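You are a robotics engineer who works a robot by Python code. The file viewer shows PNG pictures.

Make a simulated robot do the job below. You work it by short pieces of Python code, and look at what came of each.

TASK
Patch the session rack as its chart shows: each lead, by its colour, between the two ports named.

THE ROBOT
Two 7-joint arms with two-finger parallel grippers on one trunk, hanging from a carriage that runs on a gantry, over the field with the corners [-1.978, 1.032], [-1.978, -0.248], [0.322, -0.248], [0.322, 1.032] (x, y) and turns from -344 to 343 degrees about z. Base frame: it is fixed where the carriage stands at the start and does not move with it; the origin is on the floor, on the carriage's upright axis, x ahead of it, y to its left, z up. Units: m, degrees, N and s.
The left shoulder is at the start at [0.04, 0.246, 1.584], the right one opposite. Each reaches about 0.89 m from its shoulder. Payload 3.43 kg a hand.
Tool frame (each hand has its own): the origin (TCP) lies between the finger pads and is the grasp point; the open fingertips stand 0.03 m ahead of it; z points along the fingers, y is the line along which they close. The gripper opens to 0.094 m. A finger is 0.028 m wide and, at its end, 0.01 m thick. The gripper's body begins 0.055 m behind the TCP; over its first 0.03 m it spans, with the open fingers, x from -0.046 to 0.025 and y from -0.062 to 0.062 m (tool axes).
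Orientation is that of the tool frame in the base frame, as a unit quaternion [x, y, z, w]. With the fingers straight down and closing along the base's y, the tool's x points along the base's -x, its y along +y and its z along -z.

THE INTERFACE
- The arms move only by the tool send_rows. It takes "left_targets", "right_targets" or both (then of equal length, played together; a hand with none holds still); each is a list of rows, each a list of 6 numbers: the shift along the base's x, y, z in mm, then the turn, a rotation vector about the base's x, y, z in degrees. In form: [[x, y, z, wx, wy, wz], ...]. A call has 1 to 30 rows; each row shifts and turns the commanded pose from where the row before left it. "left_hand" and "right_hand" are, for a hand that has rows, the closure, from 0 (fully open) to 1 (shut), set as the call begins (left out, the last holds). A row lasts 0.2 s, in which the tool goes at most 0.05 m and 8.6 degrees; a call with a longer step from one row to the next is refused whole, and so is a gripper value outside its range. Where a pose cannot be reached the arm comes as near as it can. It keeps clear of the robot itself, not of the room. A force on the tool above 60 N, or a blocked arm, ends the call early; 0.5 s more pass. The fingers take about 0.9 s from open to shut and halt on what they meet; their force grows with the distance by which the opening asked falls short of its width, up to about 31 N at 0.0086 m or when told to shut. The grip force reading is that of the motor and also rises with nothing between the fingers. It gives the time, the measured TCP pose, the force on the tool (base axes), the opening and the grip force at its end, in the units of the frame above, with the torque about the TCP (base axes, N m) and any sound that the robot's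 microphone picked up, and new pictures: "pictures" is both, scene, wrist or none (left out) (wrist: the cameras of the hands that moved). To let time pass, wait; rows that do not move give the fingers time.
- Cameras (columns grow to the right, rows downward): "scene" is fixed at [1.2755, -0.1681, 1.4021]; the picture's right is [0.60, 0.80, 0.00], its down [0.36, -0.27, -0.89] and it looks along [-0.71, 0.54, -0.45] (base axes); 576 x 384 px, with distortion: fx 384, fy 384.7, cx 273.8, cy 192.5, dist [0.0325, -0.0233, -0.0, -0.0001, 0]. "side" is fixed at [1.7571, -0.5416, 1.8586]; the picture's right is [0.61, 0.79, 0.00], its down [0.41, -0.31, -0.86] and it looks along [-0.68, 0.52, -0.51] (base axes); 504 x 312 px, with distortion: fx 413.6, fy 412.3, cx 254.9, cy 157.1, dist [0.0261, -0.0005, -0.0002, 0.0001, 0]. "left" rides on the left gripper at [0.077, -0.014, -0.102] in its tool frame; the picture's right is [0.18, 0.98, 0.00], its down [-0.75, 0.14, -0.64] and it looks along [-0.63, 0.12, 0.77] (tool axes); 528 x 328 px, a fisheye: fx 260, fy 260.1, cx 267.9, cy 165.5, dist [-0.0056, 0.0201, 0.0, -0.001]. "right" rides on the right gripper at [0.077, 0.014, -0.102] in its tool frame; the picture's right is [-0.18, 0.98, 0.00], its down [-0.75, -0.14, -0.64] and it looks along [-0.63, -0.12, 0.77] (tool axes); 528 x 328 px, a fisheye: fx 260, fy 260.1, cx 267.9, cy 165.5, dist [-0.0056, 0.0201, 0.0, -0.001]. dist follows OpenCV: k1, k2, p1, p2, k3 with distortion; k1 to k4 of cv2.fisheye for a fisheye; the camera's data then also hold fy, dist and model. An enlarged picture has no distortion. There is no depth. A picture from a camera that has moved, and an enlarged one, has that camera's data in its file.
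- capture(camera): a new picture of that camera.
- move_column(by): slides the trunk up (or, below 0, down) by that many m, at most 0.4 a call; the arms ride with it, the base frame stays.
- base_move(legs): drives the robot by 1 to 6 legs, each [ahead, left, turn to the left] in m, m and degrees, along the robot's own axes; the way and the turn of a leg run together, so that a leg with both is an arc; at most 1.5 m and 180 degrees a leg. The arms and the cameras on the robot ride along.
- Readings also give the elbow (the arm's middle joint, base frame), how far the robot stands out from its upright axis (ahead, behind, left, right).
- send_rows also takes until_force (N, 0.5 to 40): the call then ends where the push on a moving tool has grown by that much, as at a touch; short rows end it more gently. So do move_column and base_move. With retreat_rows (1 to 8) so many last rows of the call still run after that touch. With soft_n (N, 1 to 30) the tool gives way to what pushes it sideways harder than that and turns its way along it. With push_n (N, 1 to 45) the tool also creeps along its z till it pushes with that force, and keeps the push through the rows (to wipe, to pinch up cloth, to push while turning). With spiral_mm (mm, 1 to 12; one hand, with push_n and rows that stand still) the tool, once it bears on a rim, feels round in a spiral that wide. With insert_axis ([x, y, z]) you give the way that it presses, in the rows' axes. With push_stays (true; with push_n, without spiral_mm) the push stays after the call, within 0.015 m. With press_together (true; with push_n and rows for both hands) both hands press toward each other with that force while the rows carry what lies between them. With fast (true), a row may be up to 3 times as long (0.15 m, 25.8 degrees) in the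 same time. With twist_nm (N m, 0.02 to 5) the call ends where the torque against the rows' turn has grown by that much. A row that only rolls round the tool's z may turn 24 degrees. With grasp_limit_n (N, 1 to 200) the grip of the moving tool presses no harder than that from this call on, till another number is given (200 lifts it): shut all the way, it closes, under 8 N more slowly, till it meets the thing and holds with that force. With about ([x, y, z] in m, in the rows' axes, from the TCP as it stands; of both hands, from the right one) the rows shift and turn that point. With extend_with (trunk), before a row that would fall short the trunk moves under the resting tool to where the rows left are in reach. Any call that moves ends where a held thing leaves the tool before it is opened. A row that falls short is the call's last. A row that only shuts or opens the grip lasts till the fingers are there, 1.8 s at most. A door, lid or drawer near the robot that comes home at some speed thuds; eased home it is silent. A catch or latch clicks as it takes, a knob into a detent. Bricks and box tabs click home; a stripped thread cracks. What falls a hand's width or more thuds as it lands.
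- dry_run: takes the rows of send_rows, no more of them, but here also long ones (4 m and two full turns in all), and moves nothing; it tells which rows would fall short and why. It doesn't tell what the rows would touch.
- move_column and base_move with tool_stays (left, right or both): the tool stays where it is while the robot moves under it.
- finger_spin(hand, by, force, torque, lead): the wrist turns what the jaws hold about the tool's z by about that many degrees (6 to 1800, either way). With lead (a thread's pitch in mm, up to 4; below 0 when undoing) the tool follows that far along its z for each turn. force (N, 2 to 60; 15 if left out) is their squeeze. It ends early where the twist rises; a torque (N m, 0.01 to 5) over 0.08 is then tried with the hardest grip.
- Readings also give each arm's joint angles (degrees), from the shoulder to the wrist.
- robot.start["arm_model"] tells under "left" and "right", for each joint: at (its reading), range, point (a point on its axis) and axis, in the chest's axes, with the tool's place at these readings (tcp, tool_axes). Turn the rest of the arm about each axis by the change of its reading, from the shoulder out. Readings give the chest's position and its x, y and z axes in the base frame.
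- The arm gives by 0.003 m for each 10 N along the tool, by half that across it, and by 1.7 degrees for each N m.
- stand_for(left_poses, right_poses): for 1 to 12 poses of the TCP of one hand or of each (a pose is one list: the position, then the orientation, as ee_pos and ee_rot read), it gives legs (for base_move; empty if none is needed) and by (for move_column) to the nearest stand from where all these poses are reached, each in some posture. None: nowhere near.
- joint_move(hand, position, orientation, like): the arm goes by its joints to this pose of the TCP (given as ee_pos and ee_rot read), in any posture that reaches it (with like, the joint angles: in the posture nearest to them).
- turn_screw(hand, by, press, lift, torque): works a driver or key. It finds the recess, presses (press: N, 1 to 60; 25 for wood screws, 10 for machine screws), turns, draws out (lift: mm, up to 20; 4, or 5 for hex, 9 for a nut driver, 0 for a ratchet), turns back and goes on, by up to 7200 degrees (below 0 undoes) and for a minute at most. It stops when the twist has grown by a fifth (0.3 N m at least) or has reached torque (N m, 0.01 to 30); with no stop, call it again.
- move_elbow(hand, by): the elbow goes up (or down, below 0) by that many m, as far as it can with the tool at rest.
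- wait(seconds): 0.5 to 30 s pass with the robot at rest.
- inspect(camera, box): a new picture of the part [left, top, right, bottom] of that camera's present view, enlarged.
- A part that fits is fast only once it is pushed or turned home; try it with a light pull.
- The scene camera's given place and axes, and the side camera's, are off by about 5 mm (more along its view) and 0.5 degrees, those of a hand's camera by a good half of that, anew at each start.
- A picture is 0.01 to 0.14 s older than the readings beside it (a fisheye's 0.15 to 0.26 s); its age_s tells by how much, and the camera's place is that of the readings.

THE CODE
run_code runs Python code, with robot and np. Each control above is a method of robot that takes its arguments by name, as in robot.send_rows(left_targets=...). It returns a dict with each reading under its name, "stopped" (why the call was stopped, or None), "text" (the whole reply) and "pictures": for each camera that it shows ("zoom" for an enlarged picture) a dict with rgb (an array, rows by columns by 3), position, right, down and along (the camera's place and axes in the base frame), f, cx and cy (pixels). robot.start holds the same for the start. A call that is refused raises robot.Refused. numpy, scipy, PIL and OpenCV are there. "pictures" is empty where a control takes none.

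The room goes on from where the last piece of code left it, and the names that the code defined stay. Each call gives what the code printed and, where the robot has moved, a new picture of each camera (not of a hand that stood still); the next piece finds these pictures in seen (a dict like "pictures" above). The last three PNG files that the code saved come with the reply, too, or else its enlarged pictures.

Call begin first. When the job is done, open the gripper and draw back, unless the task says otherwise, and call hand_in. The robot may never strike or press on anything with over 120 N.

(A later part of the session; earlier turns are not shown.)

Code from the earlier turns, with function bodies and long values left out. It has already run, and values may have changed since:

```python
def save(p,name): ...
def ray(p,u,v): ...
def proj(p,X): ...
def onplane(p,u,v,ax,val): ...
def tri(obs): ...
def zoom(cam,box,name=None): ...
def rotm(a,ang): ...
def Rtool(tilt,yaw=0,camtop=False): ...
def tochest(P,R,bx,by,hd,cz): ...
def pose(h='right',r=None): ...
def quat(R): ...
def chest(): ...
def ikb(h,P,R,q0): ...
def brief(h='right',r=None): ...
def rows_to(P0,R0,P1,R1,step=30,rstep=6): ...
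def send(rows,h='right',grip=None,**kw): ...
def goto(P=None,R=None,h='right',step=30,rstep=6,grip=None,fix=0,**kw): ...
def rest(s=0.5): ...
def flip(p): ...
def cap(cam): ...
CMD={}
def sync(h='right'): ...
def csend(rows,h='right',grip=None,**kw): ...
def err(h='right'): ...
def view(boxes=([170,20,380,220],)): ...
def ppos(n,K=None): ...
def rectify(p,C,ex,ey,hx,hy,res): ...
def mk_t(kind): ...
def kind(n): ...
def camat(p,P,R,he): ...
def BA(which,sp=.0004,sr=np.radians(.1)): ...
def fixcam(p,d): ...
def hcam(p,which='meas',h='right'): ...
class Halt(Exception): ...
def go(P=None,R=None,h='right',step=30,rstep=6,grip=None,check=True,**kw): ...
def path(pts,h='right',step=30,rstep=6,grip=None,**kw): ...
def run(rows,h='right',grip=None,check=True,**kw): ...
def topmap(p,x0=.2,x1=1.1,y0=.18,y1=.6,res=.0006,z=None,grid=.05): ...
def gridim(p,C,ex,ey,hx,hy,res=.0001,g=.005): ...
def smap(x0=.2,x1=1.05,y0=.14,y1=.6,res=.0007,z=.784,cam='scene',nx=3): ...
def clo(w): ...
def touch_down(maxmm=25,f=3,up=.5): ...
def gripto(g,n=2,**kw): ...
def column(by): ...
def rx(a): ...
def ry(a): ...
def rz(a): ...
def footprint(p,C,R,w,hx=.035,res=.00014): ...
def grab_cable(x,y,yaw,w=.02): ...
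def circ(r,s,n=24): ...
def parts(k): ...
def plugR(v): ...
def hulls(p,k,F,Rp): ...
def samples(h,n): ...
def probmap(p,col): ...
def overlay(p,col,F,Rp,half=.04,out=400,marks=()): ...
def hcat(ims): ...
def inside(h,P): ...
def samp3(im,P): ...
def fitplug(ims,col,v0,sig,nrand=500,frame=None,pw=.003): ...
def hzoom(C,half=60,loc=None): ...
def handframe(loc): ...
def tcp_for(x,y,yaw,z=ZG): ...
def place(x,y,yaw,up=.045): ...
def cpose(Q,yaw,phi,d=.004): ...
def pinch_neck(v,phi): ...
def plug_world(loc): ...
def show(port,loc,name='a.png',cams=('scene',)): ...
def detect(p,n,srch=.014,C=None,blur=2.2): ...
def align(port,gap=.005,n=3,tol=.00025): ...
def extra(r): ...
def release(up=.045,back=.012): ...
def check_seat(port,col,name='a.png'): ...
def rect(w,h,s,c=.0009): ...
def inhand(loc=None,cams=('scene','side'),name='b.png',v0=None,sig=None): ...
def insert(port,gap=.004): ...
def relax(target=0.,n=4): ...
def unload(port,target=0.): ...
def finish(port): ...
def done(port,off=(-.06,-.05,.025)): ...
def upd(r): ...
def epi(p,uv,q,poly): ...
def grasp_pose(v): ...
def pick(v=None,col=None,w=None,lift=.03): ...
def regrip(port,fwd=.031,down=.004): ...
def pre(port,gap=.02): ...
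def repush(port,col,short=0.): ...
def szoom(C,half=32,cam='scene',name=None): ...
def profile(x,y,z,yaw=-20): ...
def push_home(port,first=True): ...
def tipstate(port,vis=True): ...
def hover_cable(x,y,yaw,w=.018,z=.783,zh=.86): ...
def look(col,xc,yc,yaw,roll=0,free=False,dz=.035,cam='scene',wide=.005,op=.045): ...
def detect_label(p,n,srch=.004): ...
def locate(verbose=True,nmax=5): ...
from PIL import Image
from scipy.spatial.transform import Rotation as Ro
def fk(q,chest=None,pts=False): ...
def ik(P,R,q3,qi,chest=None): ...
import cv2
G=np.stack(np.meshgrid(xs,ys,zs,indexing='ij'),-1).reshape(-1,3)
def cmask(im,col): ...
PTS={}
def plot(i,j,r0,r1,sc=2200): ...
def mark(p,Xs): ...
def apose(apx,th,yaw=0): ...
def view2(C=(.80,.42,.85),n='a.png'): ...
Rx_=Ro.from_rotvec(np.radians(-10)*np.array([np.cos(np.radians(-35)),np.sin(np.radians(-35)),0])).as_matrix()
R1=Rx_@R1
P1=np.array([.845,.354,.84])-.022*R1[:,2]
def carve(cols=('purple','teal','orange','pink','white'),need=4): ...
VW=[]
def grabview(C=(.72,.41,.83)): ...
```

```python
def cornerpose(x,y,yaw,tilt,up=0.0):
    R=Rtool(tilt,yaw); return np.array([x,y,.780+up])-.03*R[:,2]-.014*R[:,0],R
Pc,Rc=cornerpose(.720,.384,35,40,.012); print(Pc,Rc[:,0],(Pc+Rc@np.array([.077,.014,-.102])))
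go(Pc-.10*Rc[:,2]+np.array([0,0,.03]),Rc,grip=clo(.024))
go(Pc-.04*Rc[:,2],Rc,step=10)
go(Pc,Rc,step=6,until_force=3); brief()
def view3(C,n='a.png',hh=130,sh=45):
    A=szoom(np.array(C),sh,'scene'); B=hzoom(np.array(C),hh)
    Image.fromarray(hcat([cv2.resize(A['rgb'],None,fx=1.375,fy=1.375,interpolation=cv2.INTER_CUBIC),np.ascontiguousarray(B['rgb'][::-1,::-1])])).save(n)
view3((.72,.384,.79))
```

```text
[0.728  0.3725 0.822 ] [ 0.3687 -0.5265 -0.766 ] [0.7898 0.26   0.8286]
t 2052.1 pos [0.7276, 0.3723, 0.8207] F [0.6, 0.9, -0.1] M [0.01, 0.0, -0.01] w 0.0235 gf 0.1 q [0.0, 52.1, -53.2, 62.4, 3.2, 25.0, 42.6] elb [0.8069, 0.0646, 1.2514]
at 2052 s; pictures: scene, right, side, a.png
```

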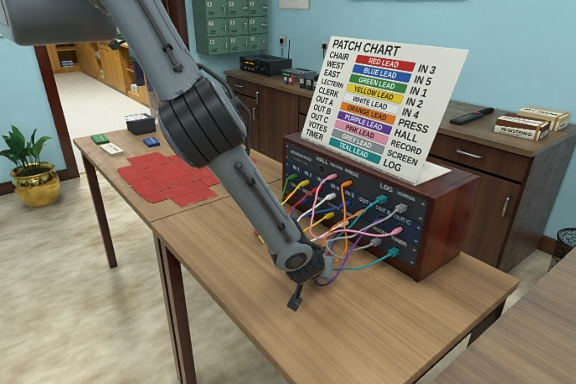

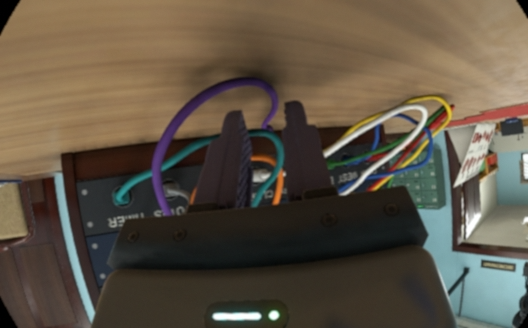

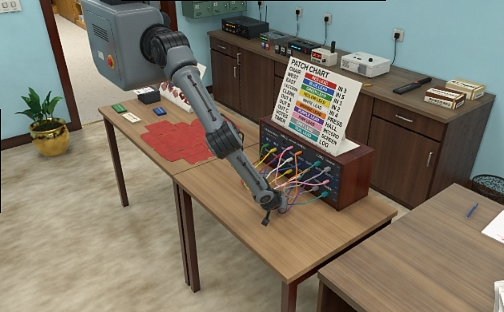

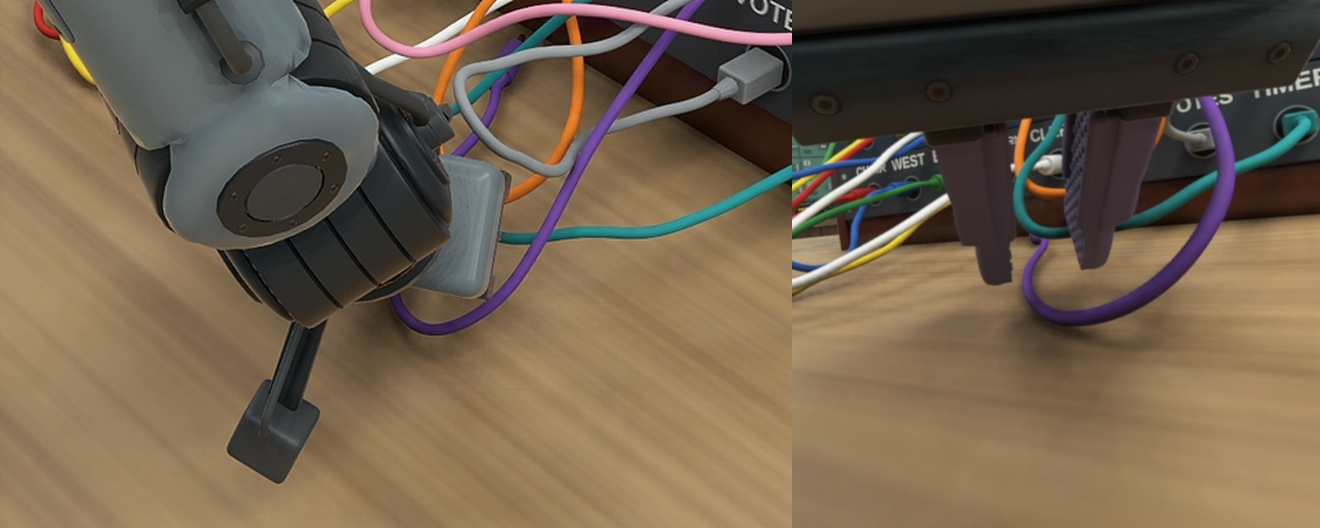

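```python
touch_down(20,2.5,0.3)
gripto(1.0,5); brief()
view3((.72,.384,.79),hh=80)
```

```text
STOPPED: stopped in row 10 (right hand): the force on the tool change
touch 0.8091
t 2056.6 pos [0.7294, 0.3731, 0.8092] F [0.1, 0.9, 0.4] M [-0.02, 0.0, 0.02] w 0.0026 gf 30.8 q [1.4, 49.9, -53.9, 58.3, 2.6, 27.1, 41.4] elb [0.799, 0.0688, 1.2433]
at 2057 s; pictures: scene, right, side, a.png
```

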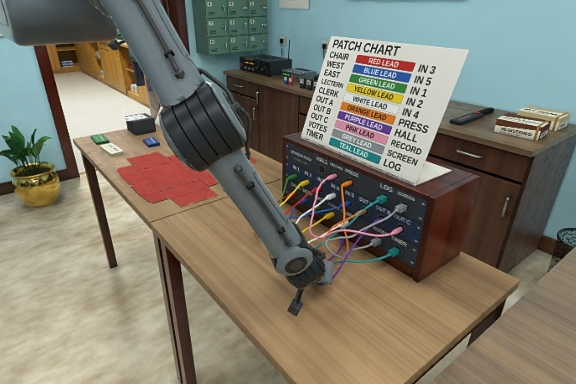

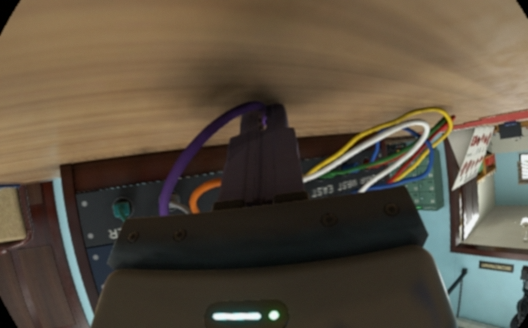

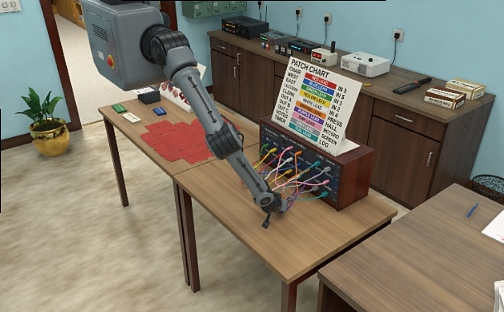

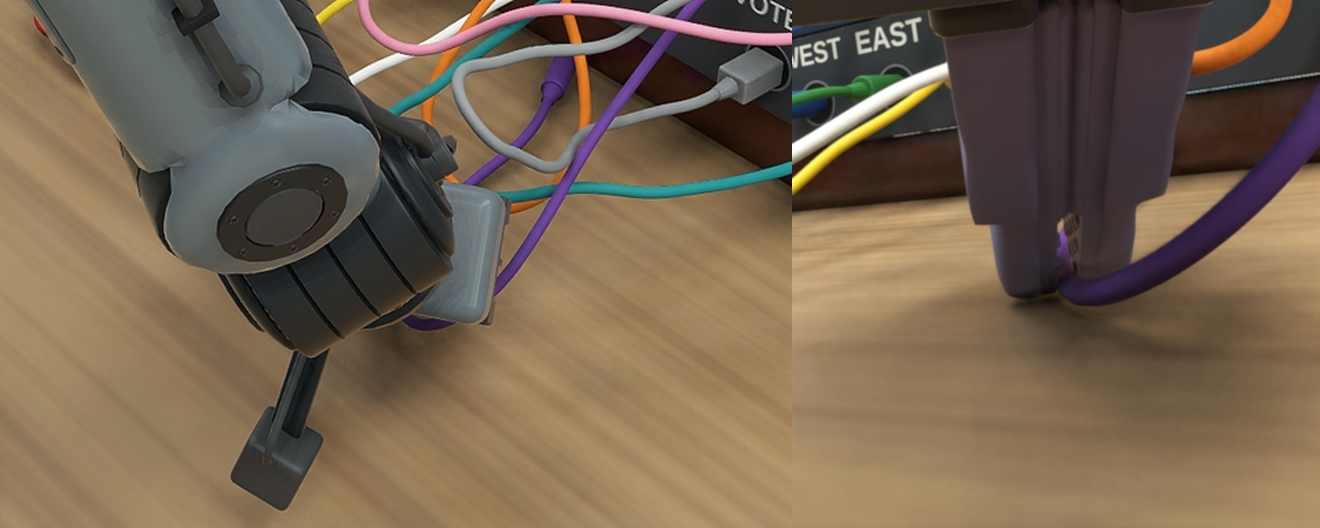

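```python
go(*cornerpose(.718,.360,42,42,.003),step=5,rstep=4,until_force=3); brief()
go(*cornerpose(.712,.332,62,50,.003),step=5,rstep=4,until_force=3); brief()
view3((.70,.36,.80),hh=130,sh=70)
```

```text
t 2058.2 pos [0.7254, 0.3511, 0.815] F [-1.1, 0.0, 0.2] M [0.03, 0.0, 0.0] w 0.0026 gf 30.9 q [2.0, 53.6, -57.4, 61.6, -0.6, 28.1, 37.6] elb [0.8165, 0.0705, 1.2581]
t 2060.0 pos [0.7191, 0.3287, 0.8164] F [-0.6, 0.5, -0.3] M [0.01, 0.02, 0.0] w 0.0026 gf 31.0 q [13.3, 57.5, -69.7, 63.2, -15.2, 28.2, 23.9] elb [0.8266, 0.1083, 1.2809]
at 2060 s; pictures: scene, right, side, a.png
```

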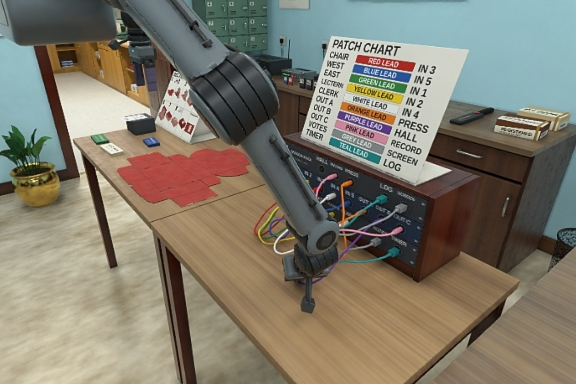

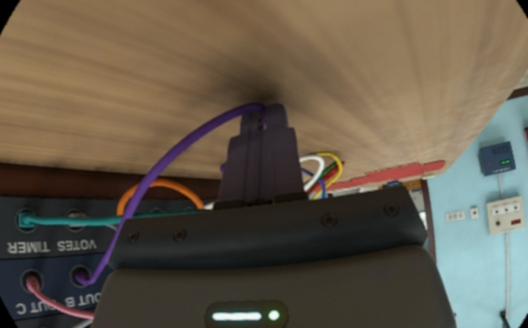

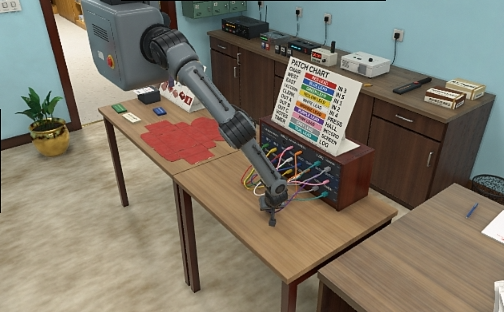

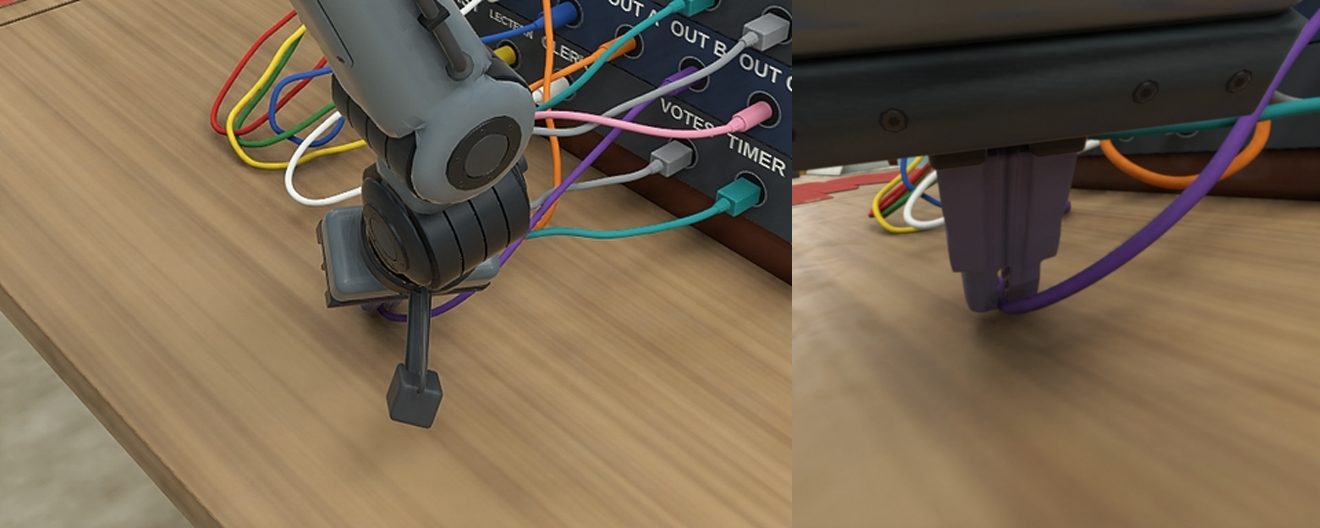

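```python
go(*cornerpose(.712,.326,90,62,.003),step=5,rstep=4,until_force=3)
touch_down(10,2.0,0.0)
zc=CMD['right'][0][2]; print(zc)
gripto(clo(.0075),4)
def ringto(x,y,yaw,z=None,f=5):
    P,R=cornerpose(x,y,yaw,62); P[2]=zc if z is None else z
    go(P,R,step=3,rstep=3,until_force=f); brief()
ringto(.685,.298,110)
view3((.66,.33,.79),hh=130,sh=70)
```

```text
STOPPED: stopped in row 3 (right hand): the force on the tool changed
touch 0.8161
0.8161
t 2068.7 pos [0.6869, 0.2979, 0.8154] F [0.3, 1.5, 0.3] M [0.06, -0.05, 0.01] w 0.0077 gf 0.9 q [36.0, 53.4, -92.5, 65.2, -40.0, 18.5, -11.9] elb [0.8079, 0.1791, 1.2949]
at 2069 s; pictures: scene, right, side, a.png
```

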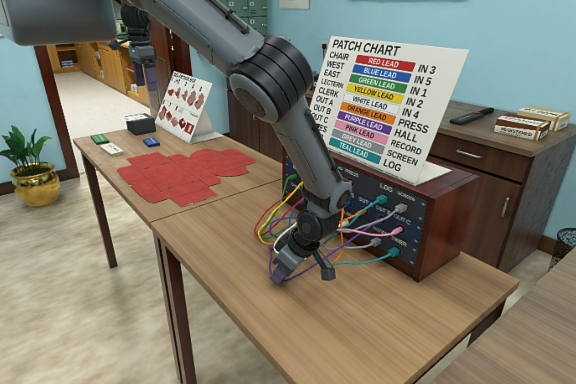

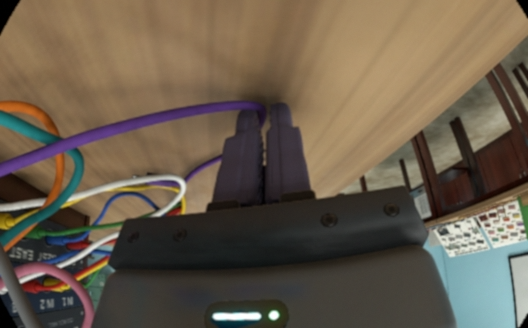

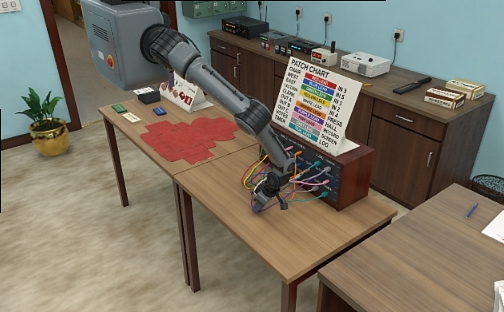

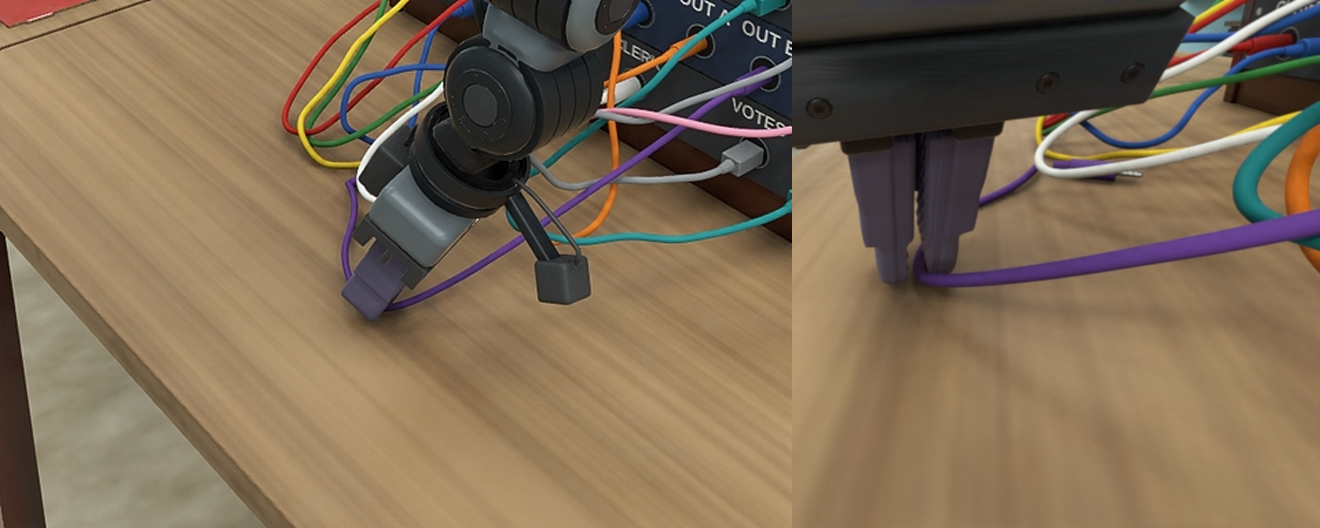

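```python
touch_down(8,2.5,0.2)
zc=CMD['right'][0][2]; print(zc)
ringto(.665,.265,130)
ringto(.645,.235,135)
view3((.63,.28,.79),hh=130,sh=70)
```

```text
STOPPED: stopped in row 4 (right hand): the force on the tool changed
touch 0.8135
0.8137
t 2073.6 pos [0.6656, 0.2665, 0.8135] F [-0.3, 0.3, 0.2] M [0.0, -0.01, -0.02] w 0.0075 gf 0.4 q [39.9, 50.7, -99.4, 68.1, -44.9, 14.1, -25.3] elb [0.8008, 0.1964, 1.2966]
STOPPED: stopped in row 13 (right hand): the force on the tool change
t 2076.9 pos [0.6506, 0.2404, 0.8133] F [1.0, -0.4, 3.3] M [-0.01, 0.02, 0.01] w 0.0073 gf 0.0 q [39.0, 51.6, -100.2, 73.4, -44.6, 10.0, -26.3] elb [0.8048, 0.1931, 1.2937]
at 2077 s; pictures: scene, right, side, a.png
```

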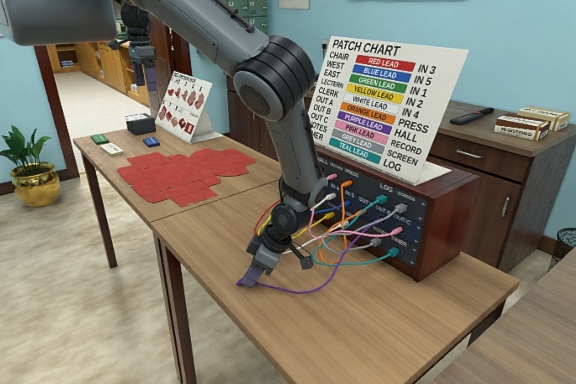

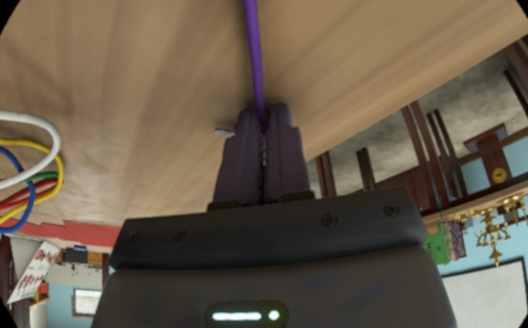

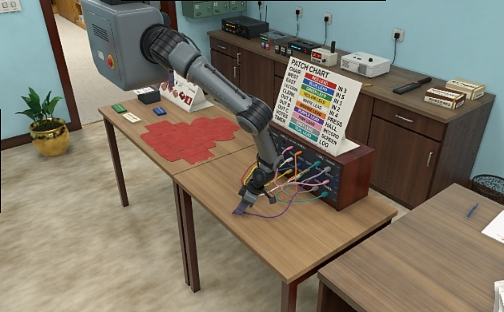

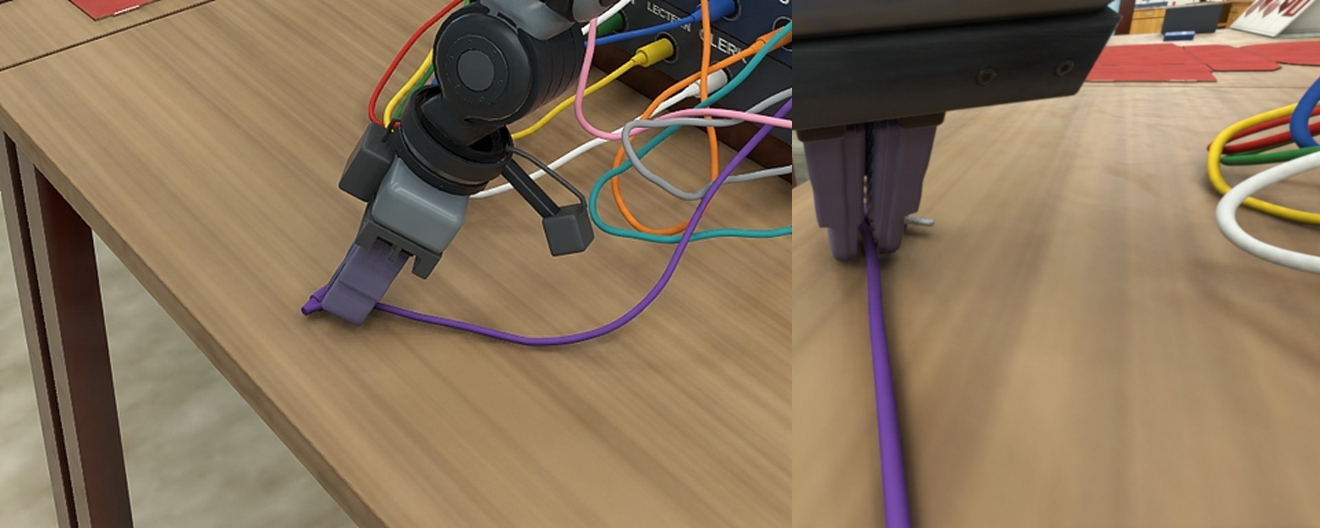

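```python
P,R=CMD['right']; P=P.copy(); P[2]=pose()[0][2]+.0008; zc=P[2]; go(P,R); brief()
def view4(n='a.png',off=(0,0,0)):
    P,R=pose(); C=P+.025*R[:,2]+np.array(off); C[2]=.786
    A=szoom(C,30,'scene'); S_=szoom(C,22,'side'); B=hzoom(C,55)
    Image.fromarray(hcat([A['rgb'],cv2.resize(S_['rgb'],None,fx=1.2,fy=1.2,interpolation=cv2.INTER_CUBIC),cv2.resize(np.ascontiguousarray(B['rgb'][::-1,::-1]),(384,384))])).save(n)
view4()
```

```text
t 2077.2 pos [0.6506, 0.2409, 0.8132] F [1.2, -0.7, 3.1] M [-0.01, 0.05, 0.02] w 0.0072 gf 0.1 q [39.2, 51.3, -100.3, 73.1, -45.0, 10.1, -26.7] elb [0.802, 0.1917, 1.2952]
at 2077 s; pictures: scene, side, a.png
```

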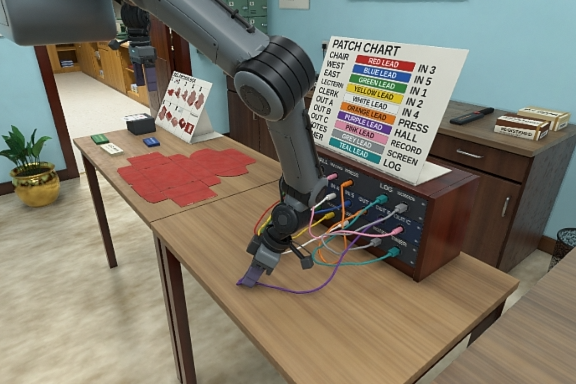

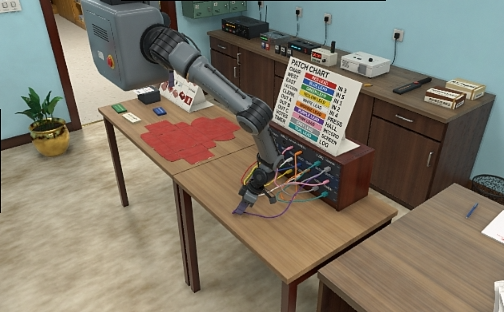

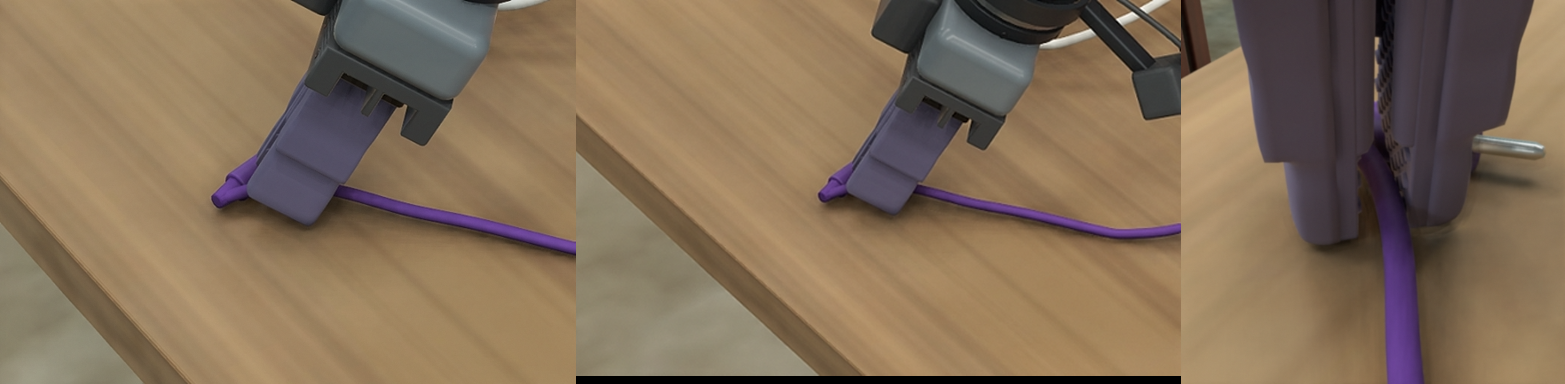

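```python
gripto(1.0,4)
def cp(x,y,yaw,up=.002): return cornerpose(x,y,yaw,62,up)
P,R=CMD['right']; go(P+np.array([0,0,.003]),R)
path([cp(.672,.232,118),cp(.70,.234,105),cp(.725,.24,97)],step=5,rstep=3); brief()
view4()
```

```text
t 2083.5 pos [0.7258, 0.2407, 0.8139] F [-0.5, 1.2, 0.3] M [-0.01, -0.02, 0.0] w 0.0038 gf 31.4 q [25.3, 62.0, -88.1, 71.1, -29.3, 19.5, -4.0] elb [0.8391, 0.1283, 1.3125]
at 2084 s; pictures: scene, right, side, a.png
```

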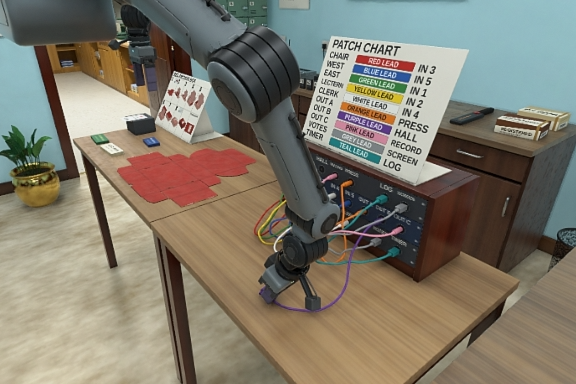

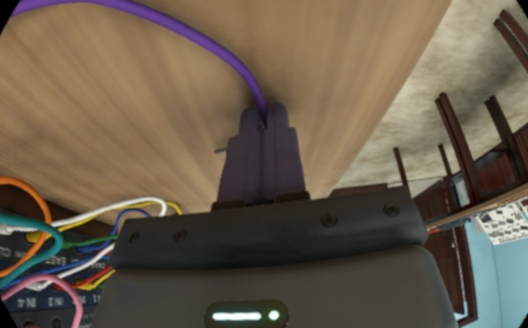

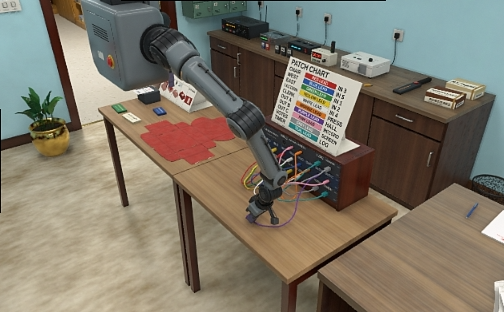

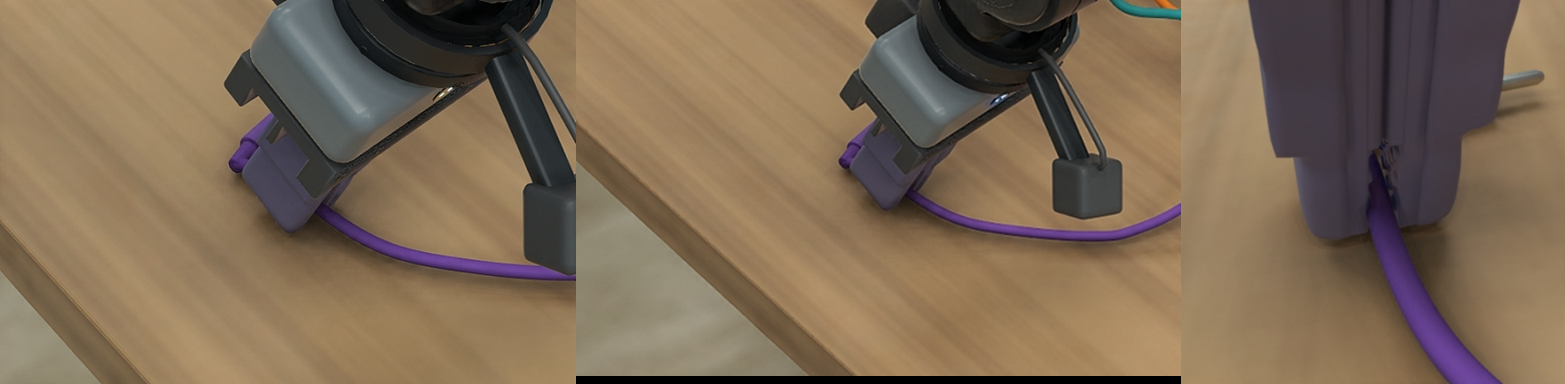

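```python
touch_down(8,2.5,0.8); zc=CMD['right'][0][2]
gripto(clo(.008),4); robot.wait(seconds=1)
view4('a.png')
ringto(.70,.237,97)
view4('b.png')
```

```text
STOPPED: stopped in row 3 (right hand): the force on the tool changed
touch 0.8127
t 2089.9 pos [0.7005, 0.2368, 0.813] F [-0.2, -0.1, 0.3] M [0.03, 0.02, 0.02] w 0.0077 gf 0.1 q [23.6, 62.1, -87.0, 75.6, -27.4, 15.0, -1.5] elb [0.8394, 0.1257, 1.3117]
at 2090 s; pictures: scene, right, side, a.png, b.png
```

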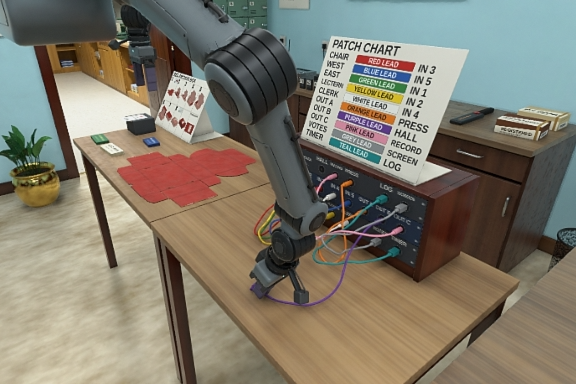

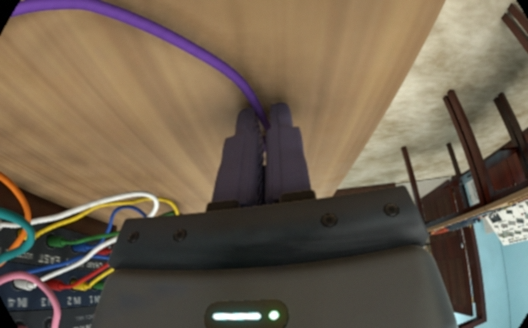

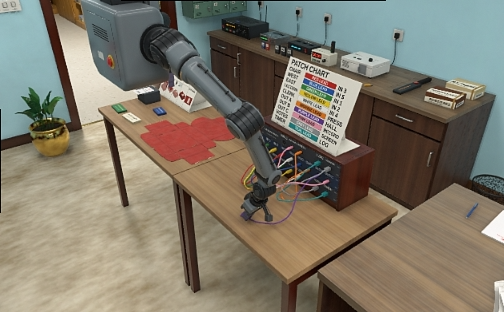

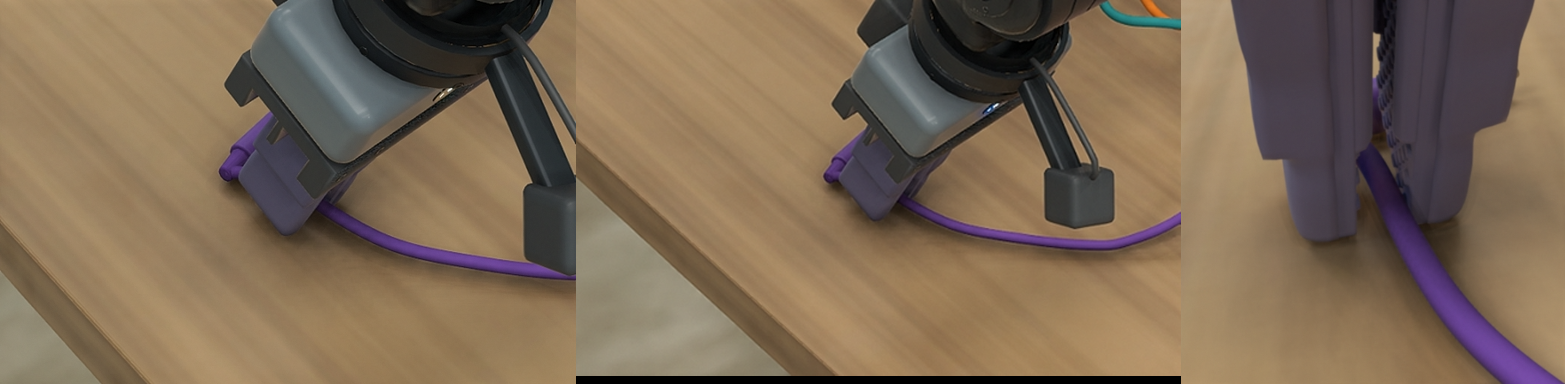

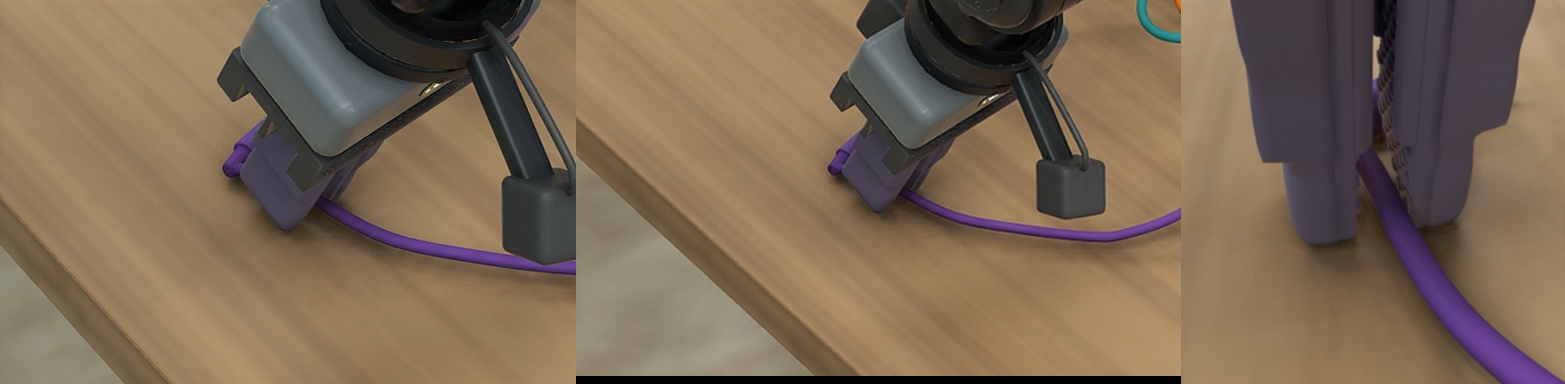

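```python
zc+=.0004
ringto(.66,.228,115)
view4('a.png')
ringto(.625,.212,125)
view4('b.png')
```

```text
t 2093.3 pos [0.6593, 0.2283, 0.8139] F [-0.1, -0.1, 0.2] M [0.04, 0.01, 0.0] w 0.0077 gf 0.3 q [29.9, 57.7, -91.8, 77.3, -36.5, 10.2, -13.5] elb [0.8282, 0.1508, 1.2981]
t 2096.6 pos [0.6239, 0.2132, 0.8142] F [-0.2, -0.2, 0.4] M [0.01, -0.02, 0.02] w 0.0077 gf 0.2 q [31.5, 55.0, -94.1, 81.0, -39.4, 4.6, -18.2] elb [0.8151, 0.1582, 1.2913]
at 2097 s; pictures: scene, right, side, a.png, b.png
```

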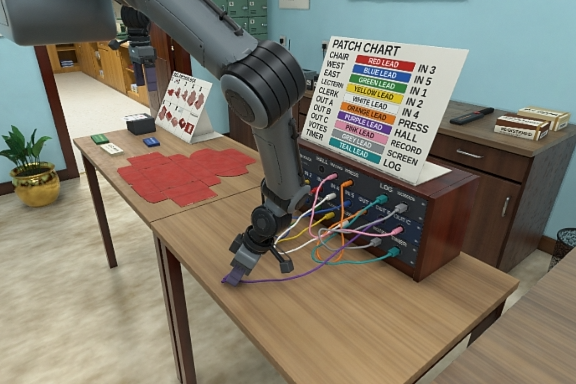

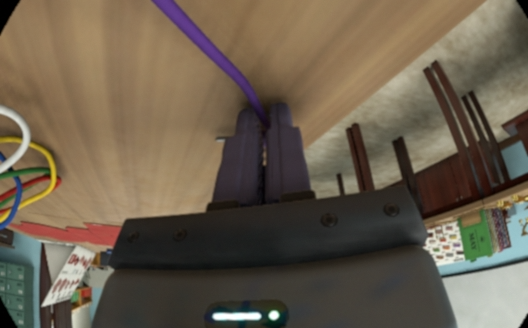

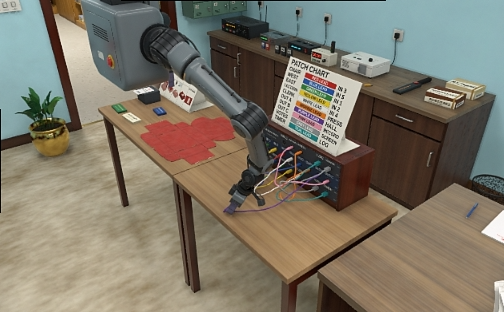

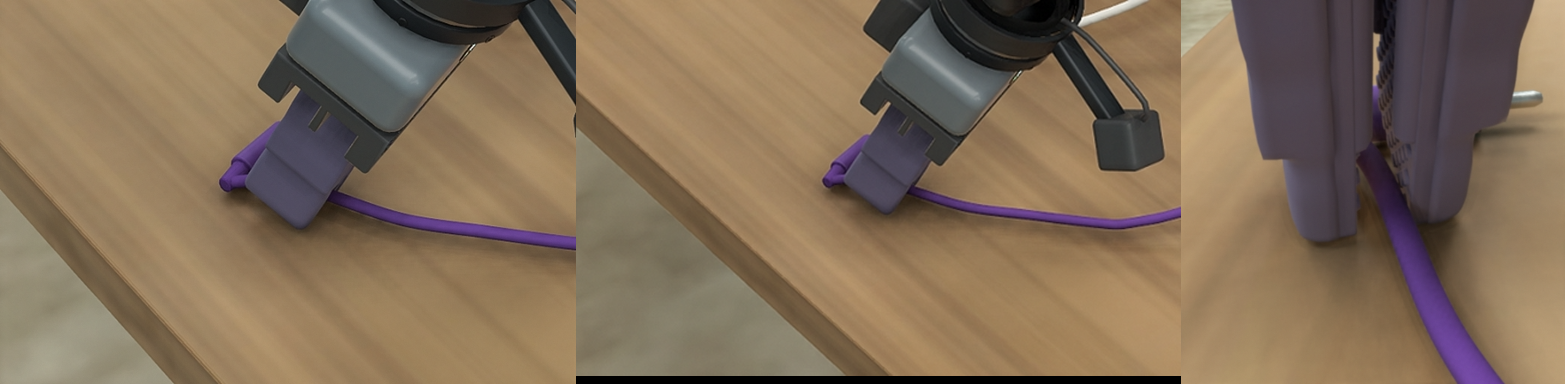

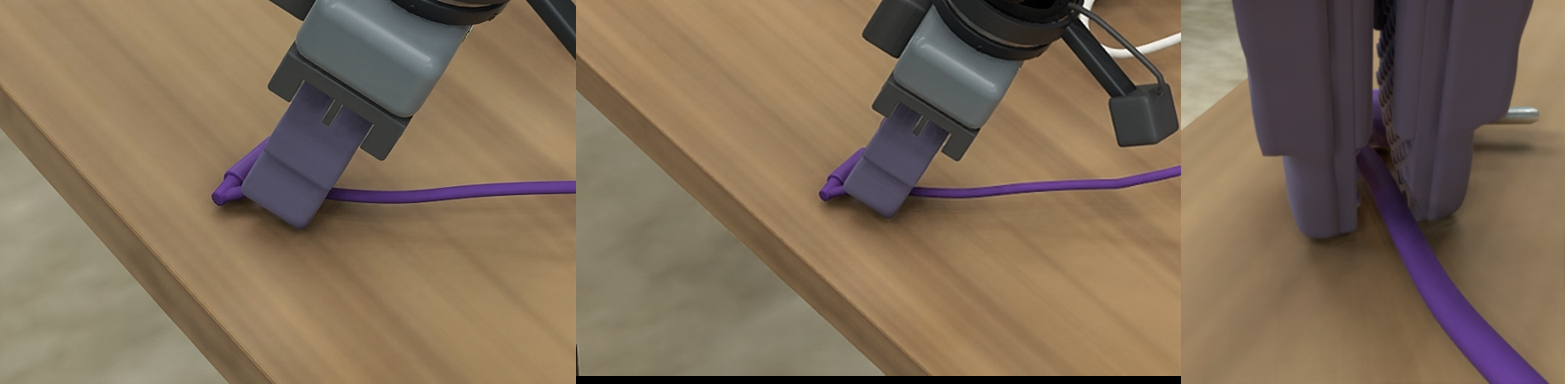

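```python
gripto(1.0,4)
P,R=CMD['right']; go(P+np.array([0,0,.002]),R)
path([cp(.67,.235,110),cp(.70,.26,92),cp(.712,.28,78)],step=5,rstep=3); brief()
touch_down(8,2.5,0.8); zc=CMD['right'][0][2]
gripto(clo(.009),4)
view4('a.png')
```

```text
t 2103.8 pos [0.7103, 0.2818, 0.8153] F [-0.2, 0.5, 0.3] M [-0.03, -0.01, 0.03] w 0.0039 gf 26.9 q [18.8, 61.6, -78.1, 73.3, -23.7, 14.4, 13.2] elb [0.8421, 0.1149, 1.3061]
STOPPED: stopped in row 3 (right hand): the force on the tool changed
touch 0.8128
at 2107 s; pictures: scene, right, side, a.png
```

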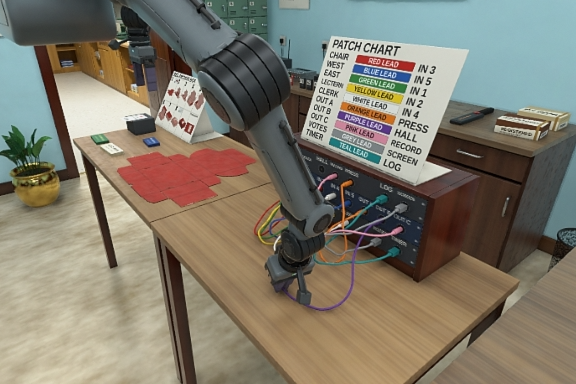

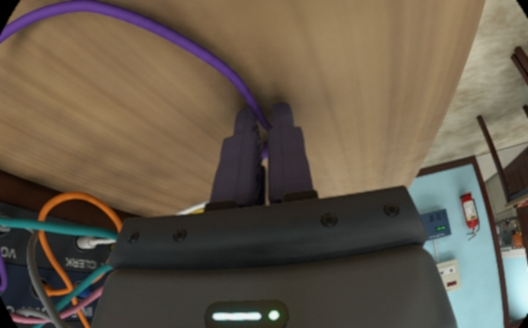

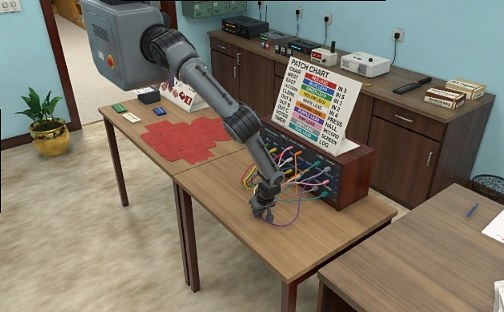

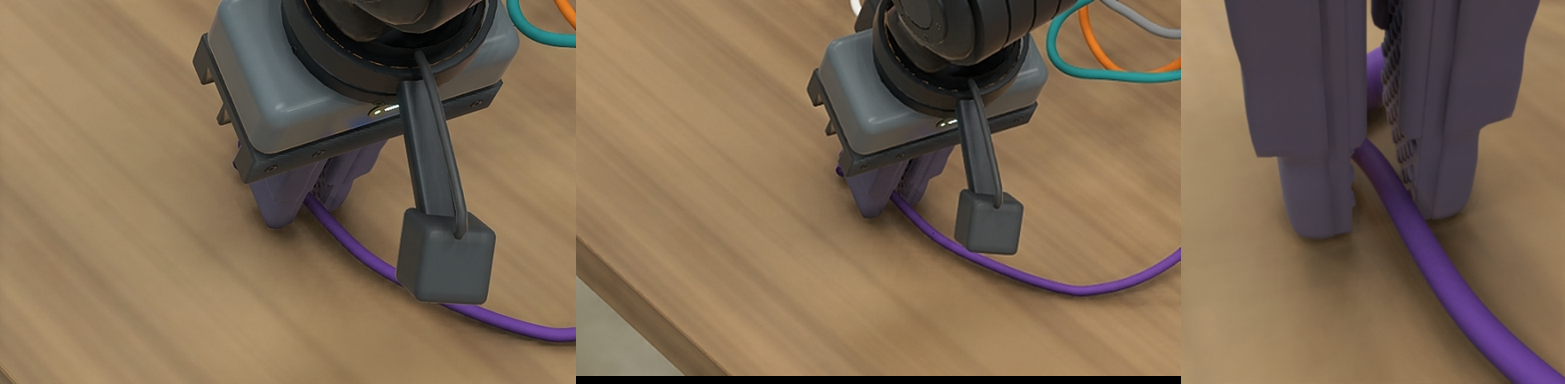

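```python
def rightv(yaw): a=np.radians(yaw); return np.array([np.cos(a),np.sin(a)])
P,R=CMD['right']; cor=(P+.03*R[:,2]+.014*R[:,0])[:2]; Pg=cor+.0045*rightv(78); print(Pg)
def peg(Pg,yaw,w,f=5):
    c=Pg-w/2*rightv(yaw); P,R=cornerpose(c[0],c[1],yaw,62); P[2]=zc
    go(P,R,step=3,rstep=3,grip=clo(w),until_force=f); brief()
peg(Pg,78,.022)
peg(Pg,72,.036)
view4('a.png')
Image.fromarray(topmap(hcam(cap('right')),.60,.80,.22,.40,res=.0003,z=.785,grid=.02)).save('b.png')
```

```text
[0.7099 0.286 ]
t 2108.4 pos [0.7097, 0.2736, 0.8139] F [-0.1, -0.1, -0.3] M [0.0, -0.02, -0.02] w 0.0221 gf 0.0 q [17.5, 62.0, -77.9, 74.1, -22.3, 14.5, 13.3] elb [0.8411, 0.11, 1.3083]
t 2109.3 pos [0.7068, 0.2665, 0.8135] F [-0.5, -0.1, 0.1] M [0.02, 0.02, 0.01] w 0.0365 gf 0.0 q [13.8, 63.1, -75.8, 76.8, -18.2, 12.2, 18.7] elb [0.8422, 0.095, 1.3093]
at 2110 s; pictures: scene, right, side, a.png, b.png
```

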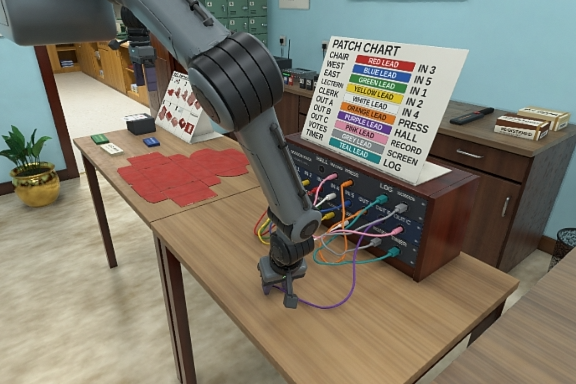

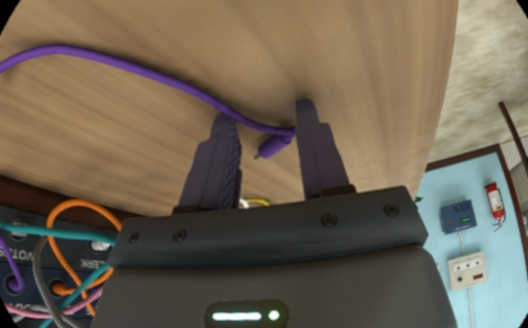

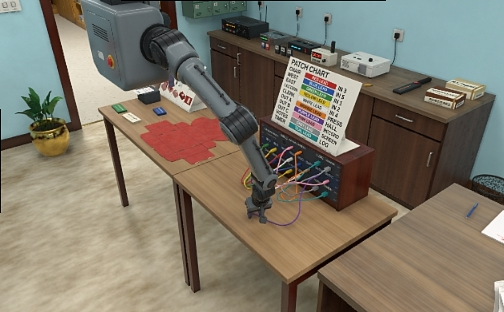

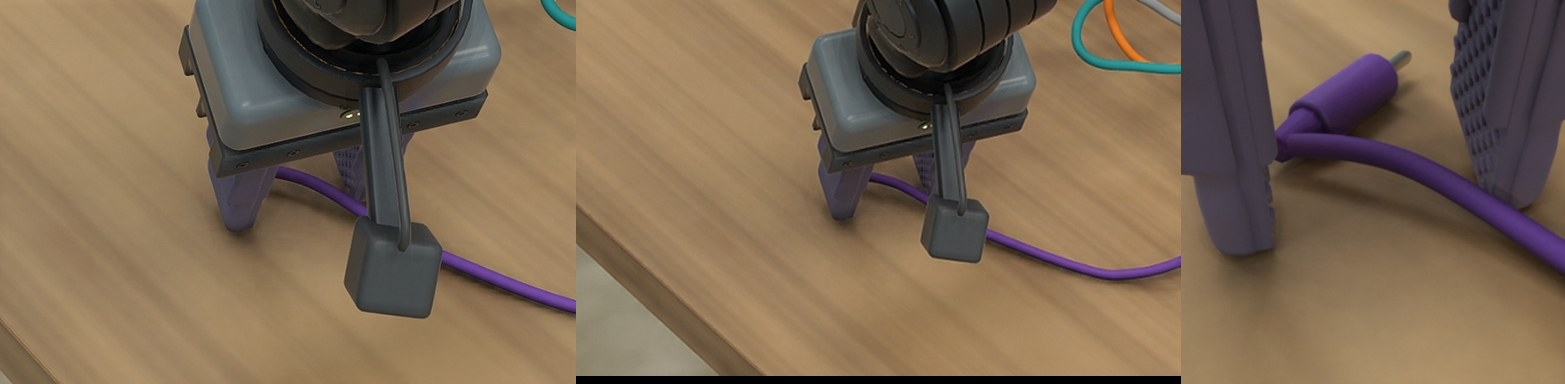

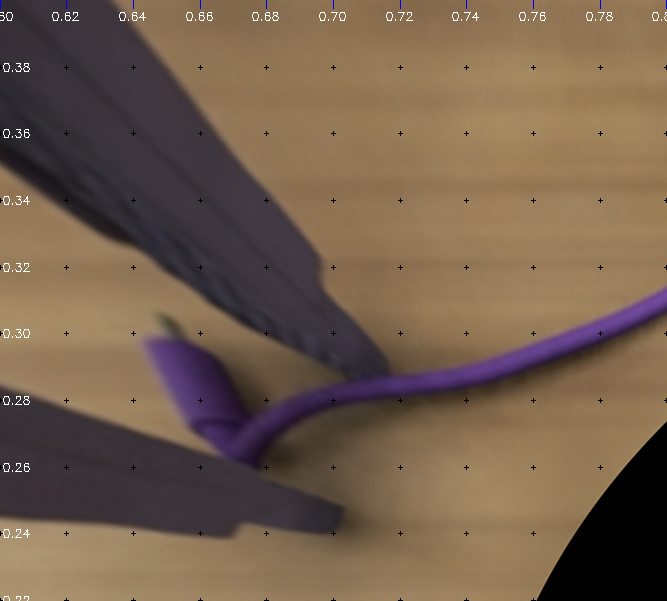

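```python
peg(Pg,68,.066)
Pf=Pg+.004*rightv(68)
for yw in (52,38,25):
    peg(Pf-.004*rightv(yw),yw,.066)
view4('a.png')
Image.fromarray(topmap(hcam(cap('right')),.60,.80,.22,.40,res=.0003,z=.785,grid=.02)).save('b.png')
```

```text
t 2111.3 pos [0.7005, 0.2549, 0.814] F [0.5, 0.5, -0.4] M [-0.04, -0.02, 0.02] w 0.0661 gf 0.1 q [10.3, 64.1, -74.7, 79.8, -14.2, 9.6, 22.3] elb [0.8494, 0.0879, 1.3114]
t 2113.1 pos [0.6909, 0.2577, 0.8131] F [0.0, -0.1, 0.3] M [0.01, 0.03, 0.02] w 0.0661 gf 0.1 q [4.0, 63.9, -70.5, 83.9, -6.1, 2.2, 35.4] elb [0.8482, 0.0686, 1.306]
t 2114.4 pos [0.6851, 0.265, 0.8141] F [0.3, 0.3, 0.1] M [0.01, 0.0, -0.04] w 0.0661 gf 0.1 q [-0.3, 62.9, -67.2, 86.7, -0.5, -5.3, 45.7] elb [0.8426, 0.0567, 1.3029]
t 2116.0 pos [0.6805, 0.2708, 0.8134] F [0.5, -0.5, -0.1] M [-0.04, 0.01, -0.02] w 0.0661 gf 0.1 q [-3.5, 61.0, -64.2, 88.7, 3.9, -13.0, 54.4] elb [0.8379, 0.0489, 1.2903]
at 2116 s; pictures: scene, right, side, a.png, b.png
```

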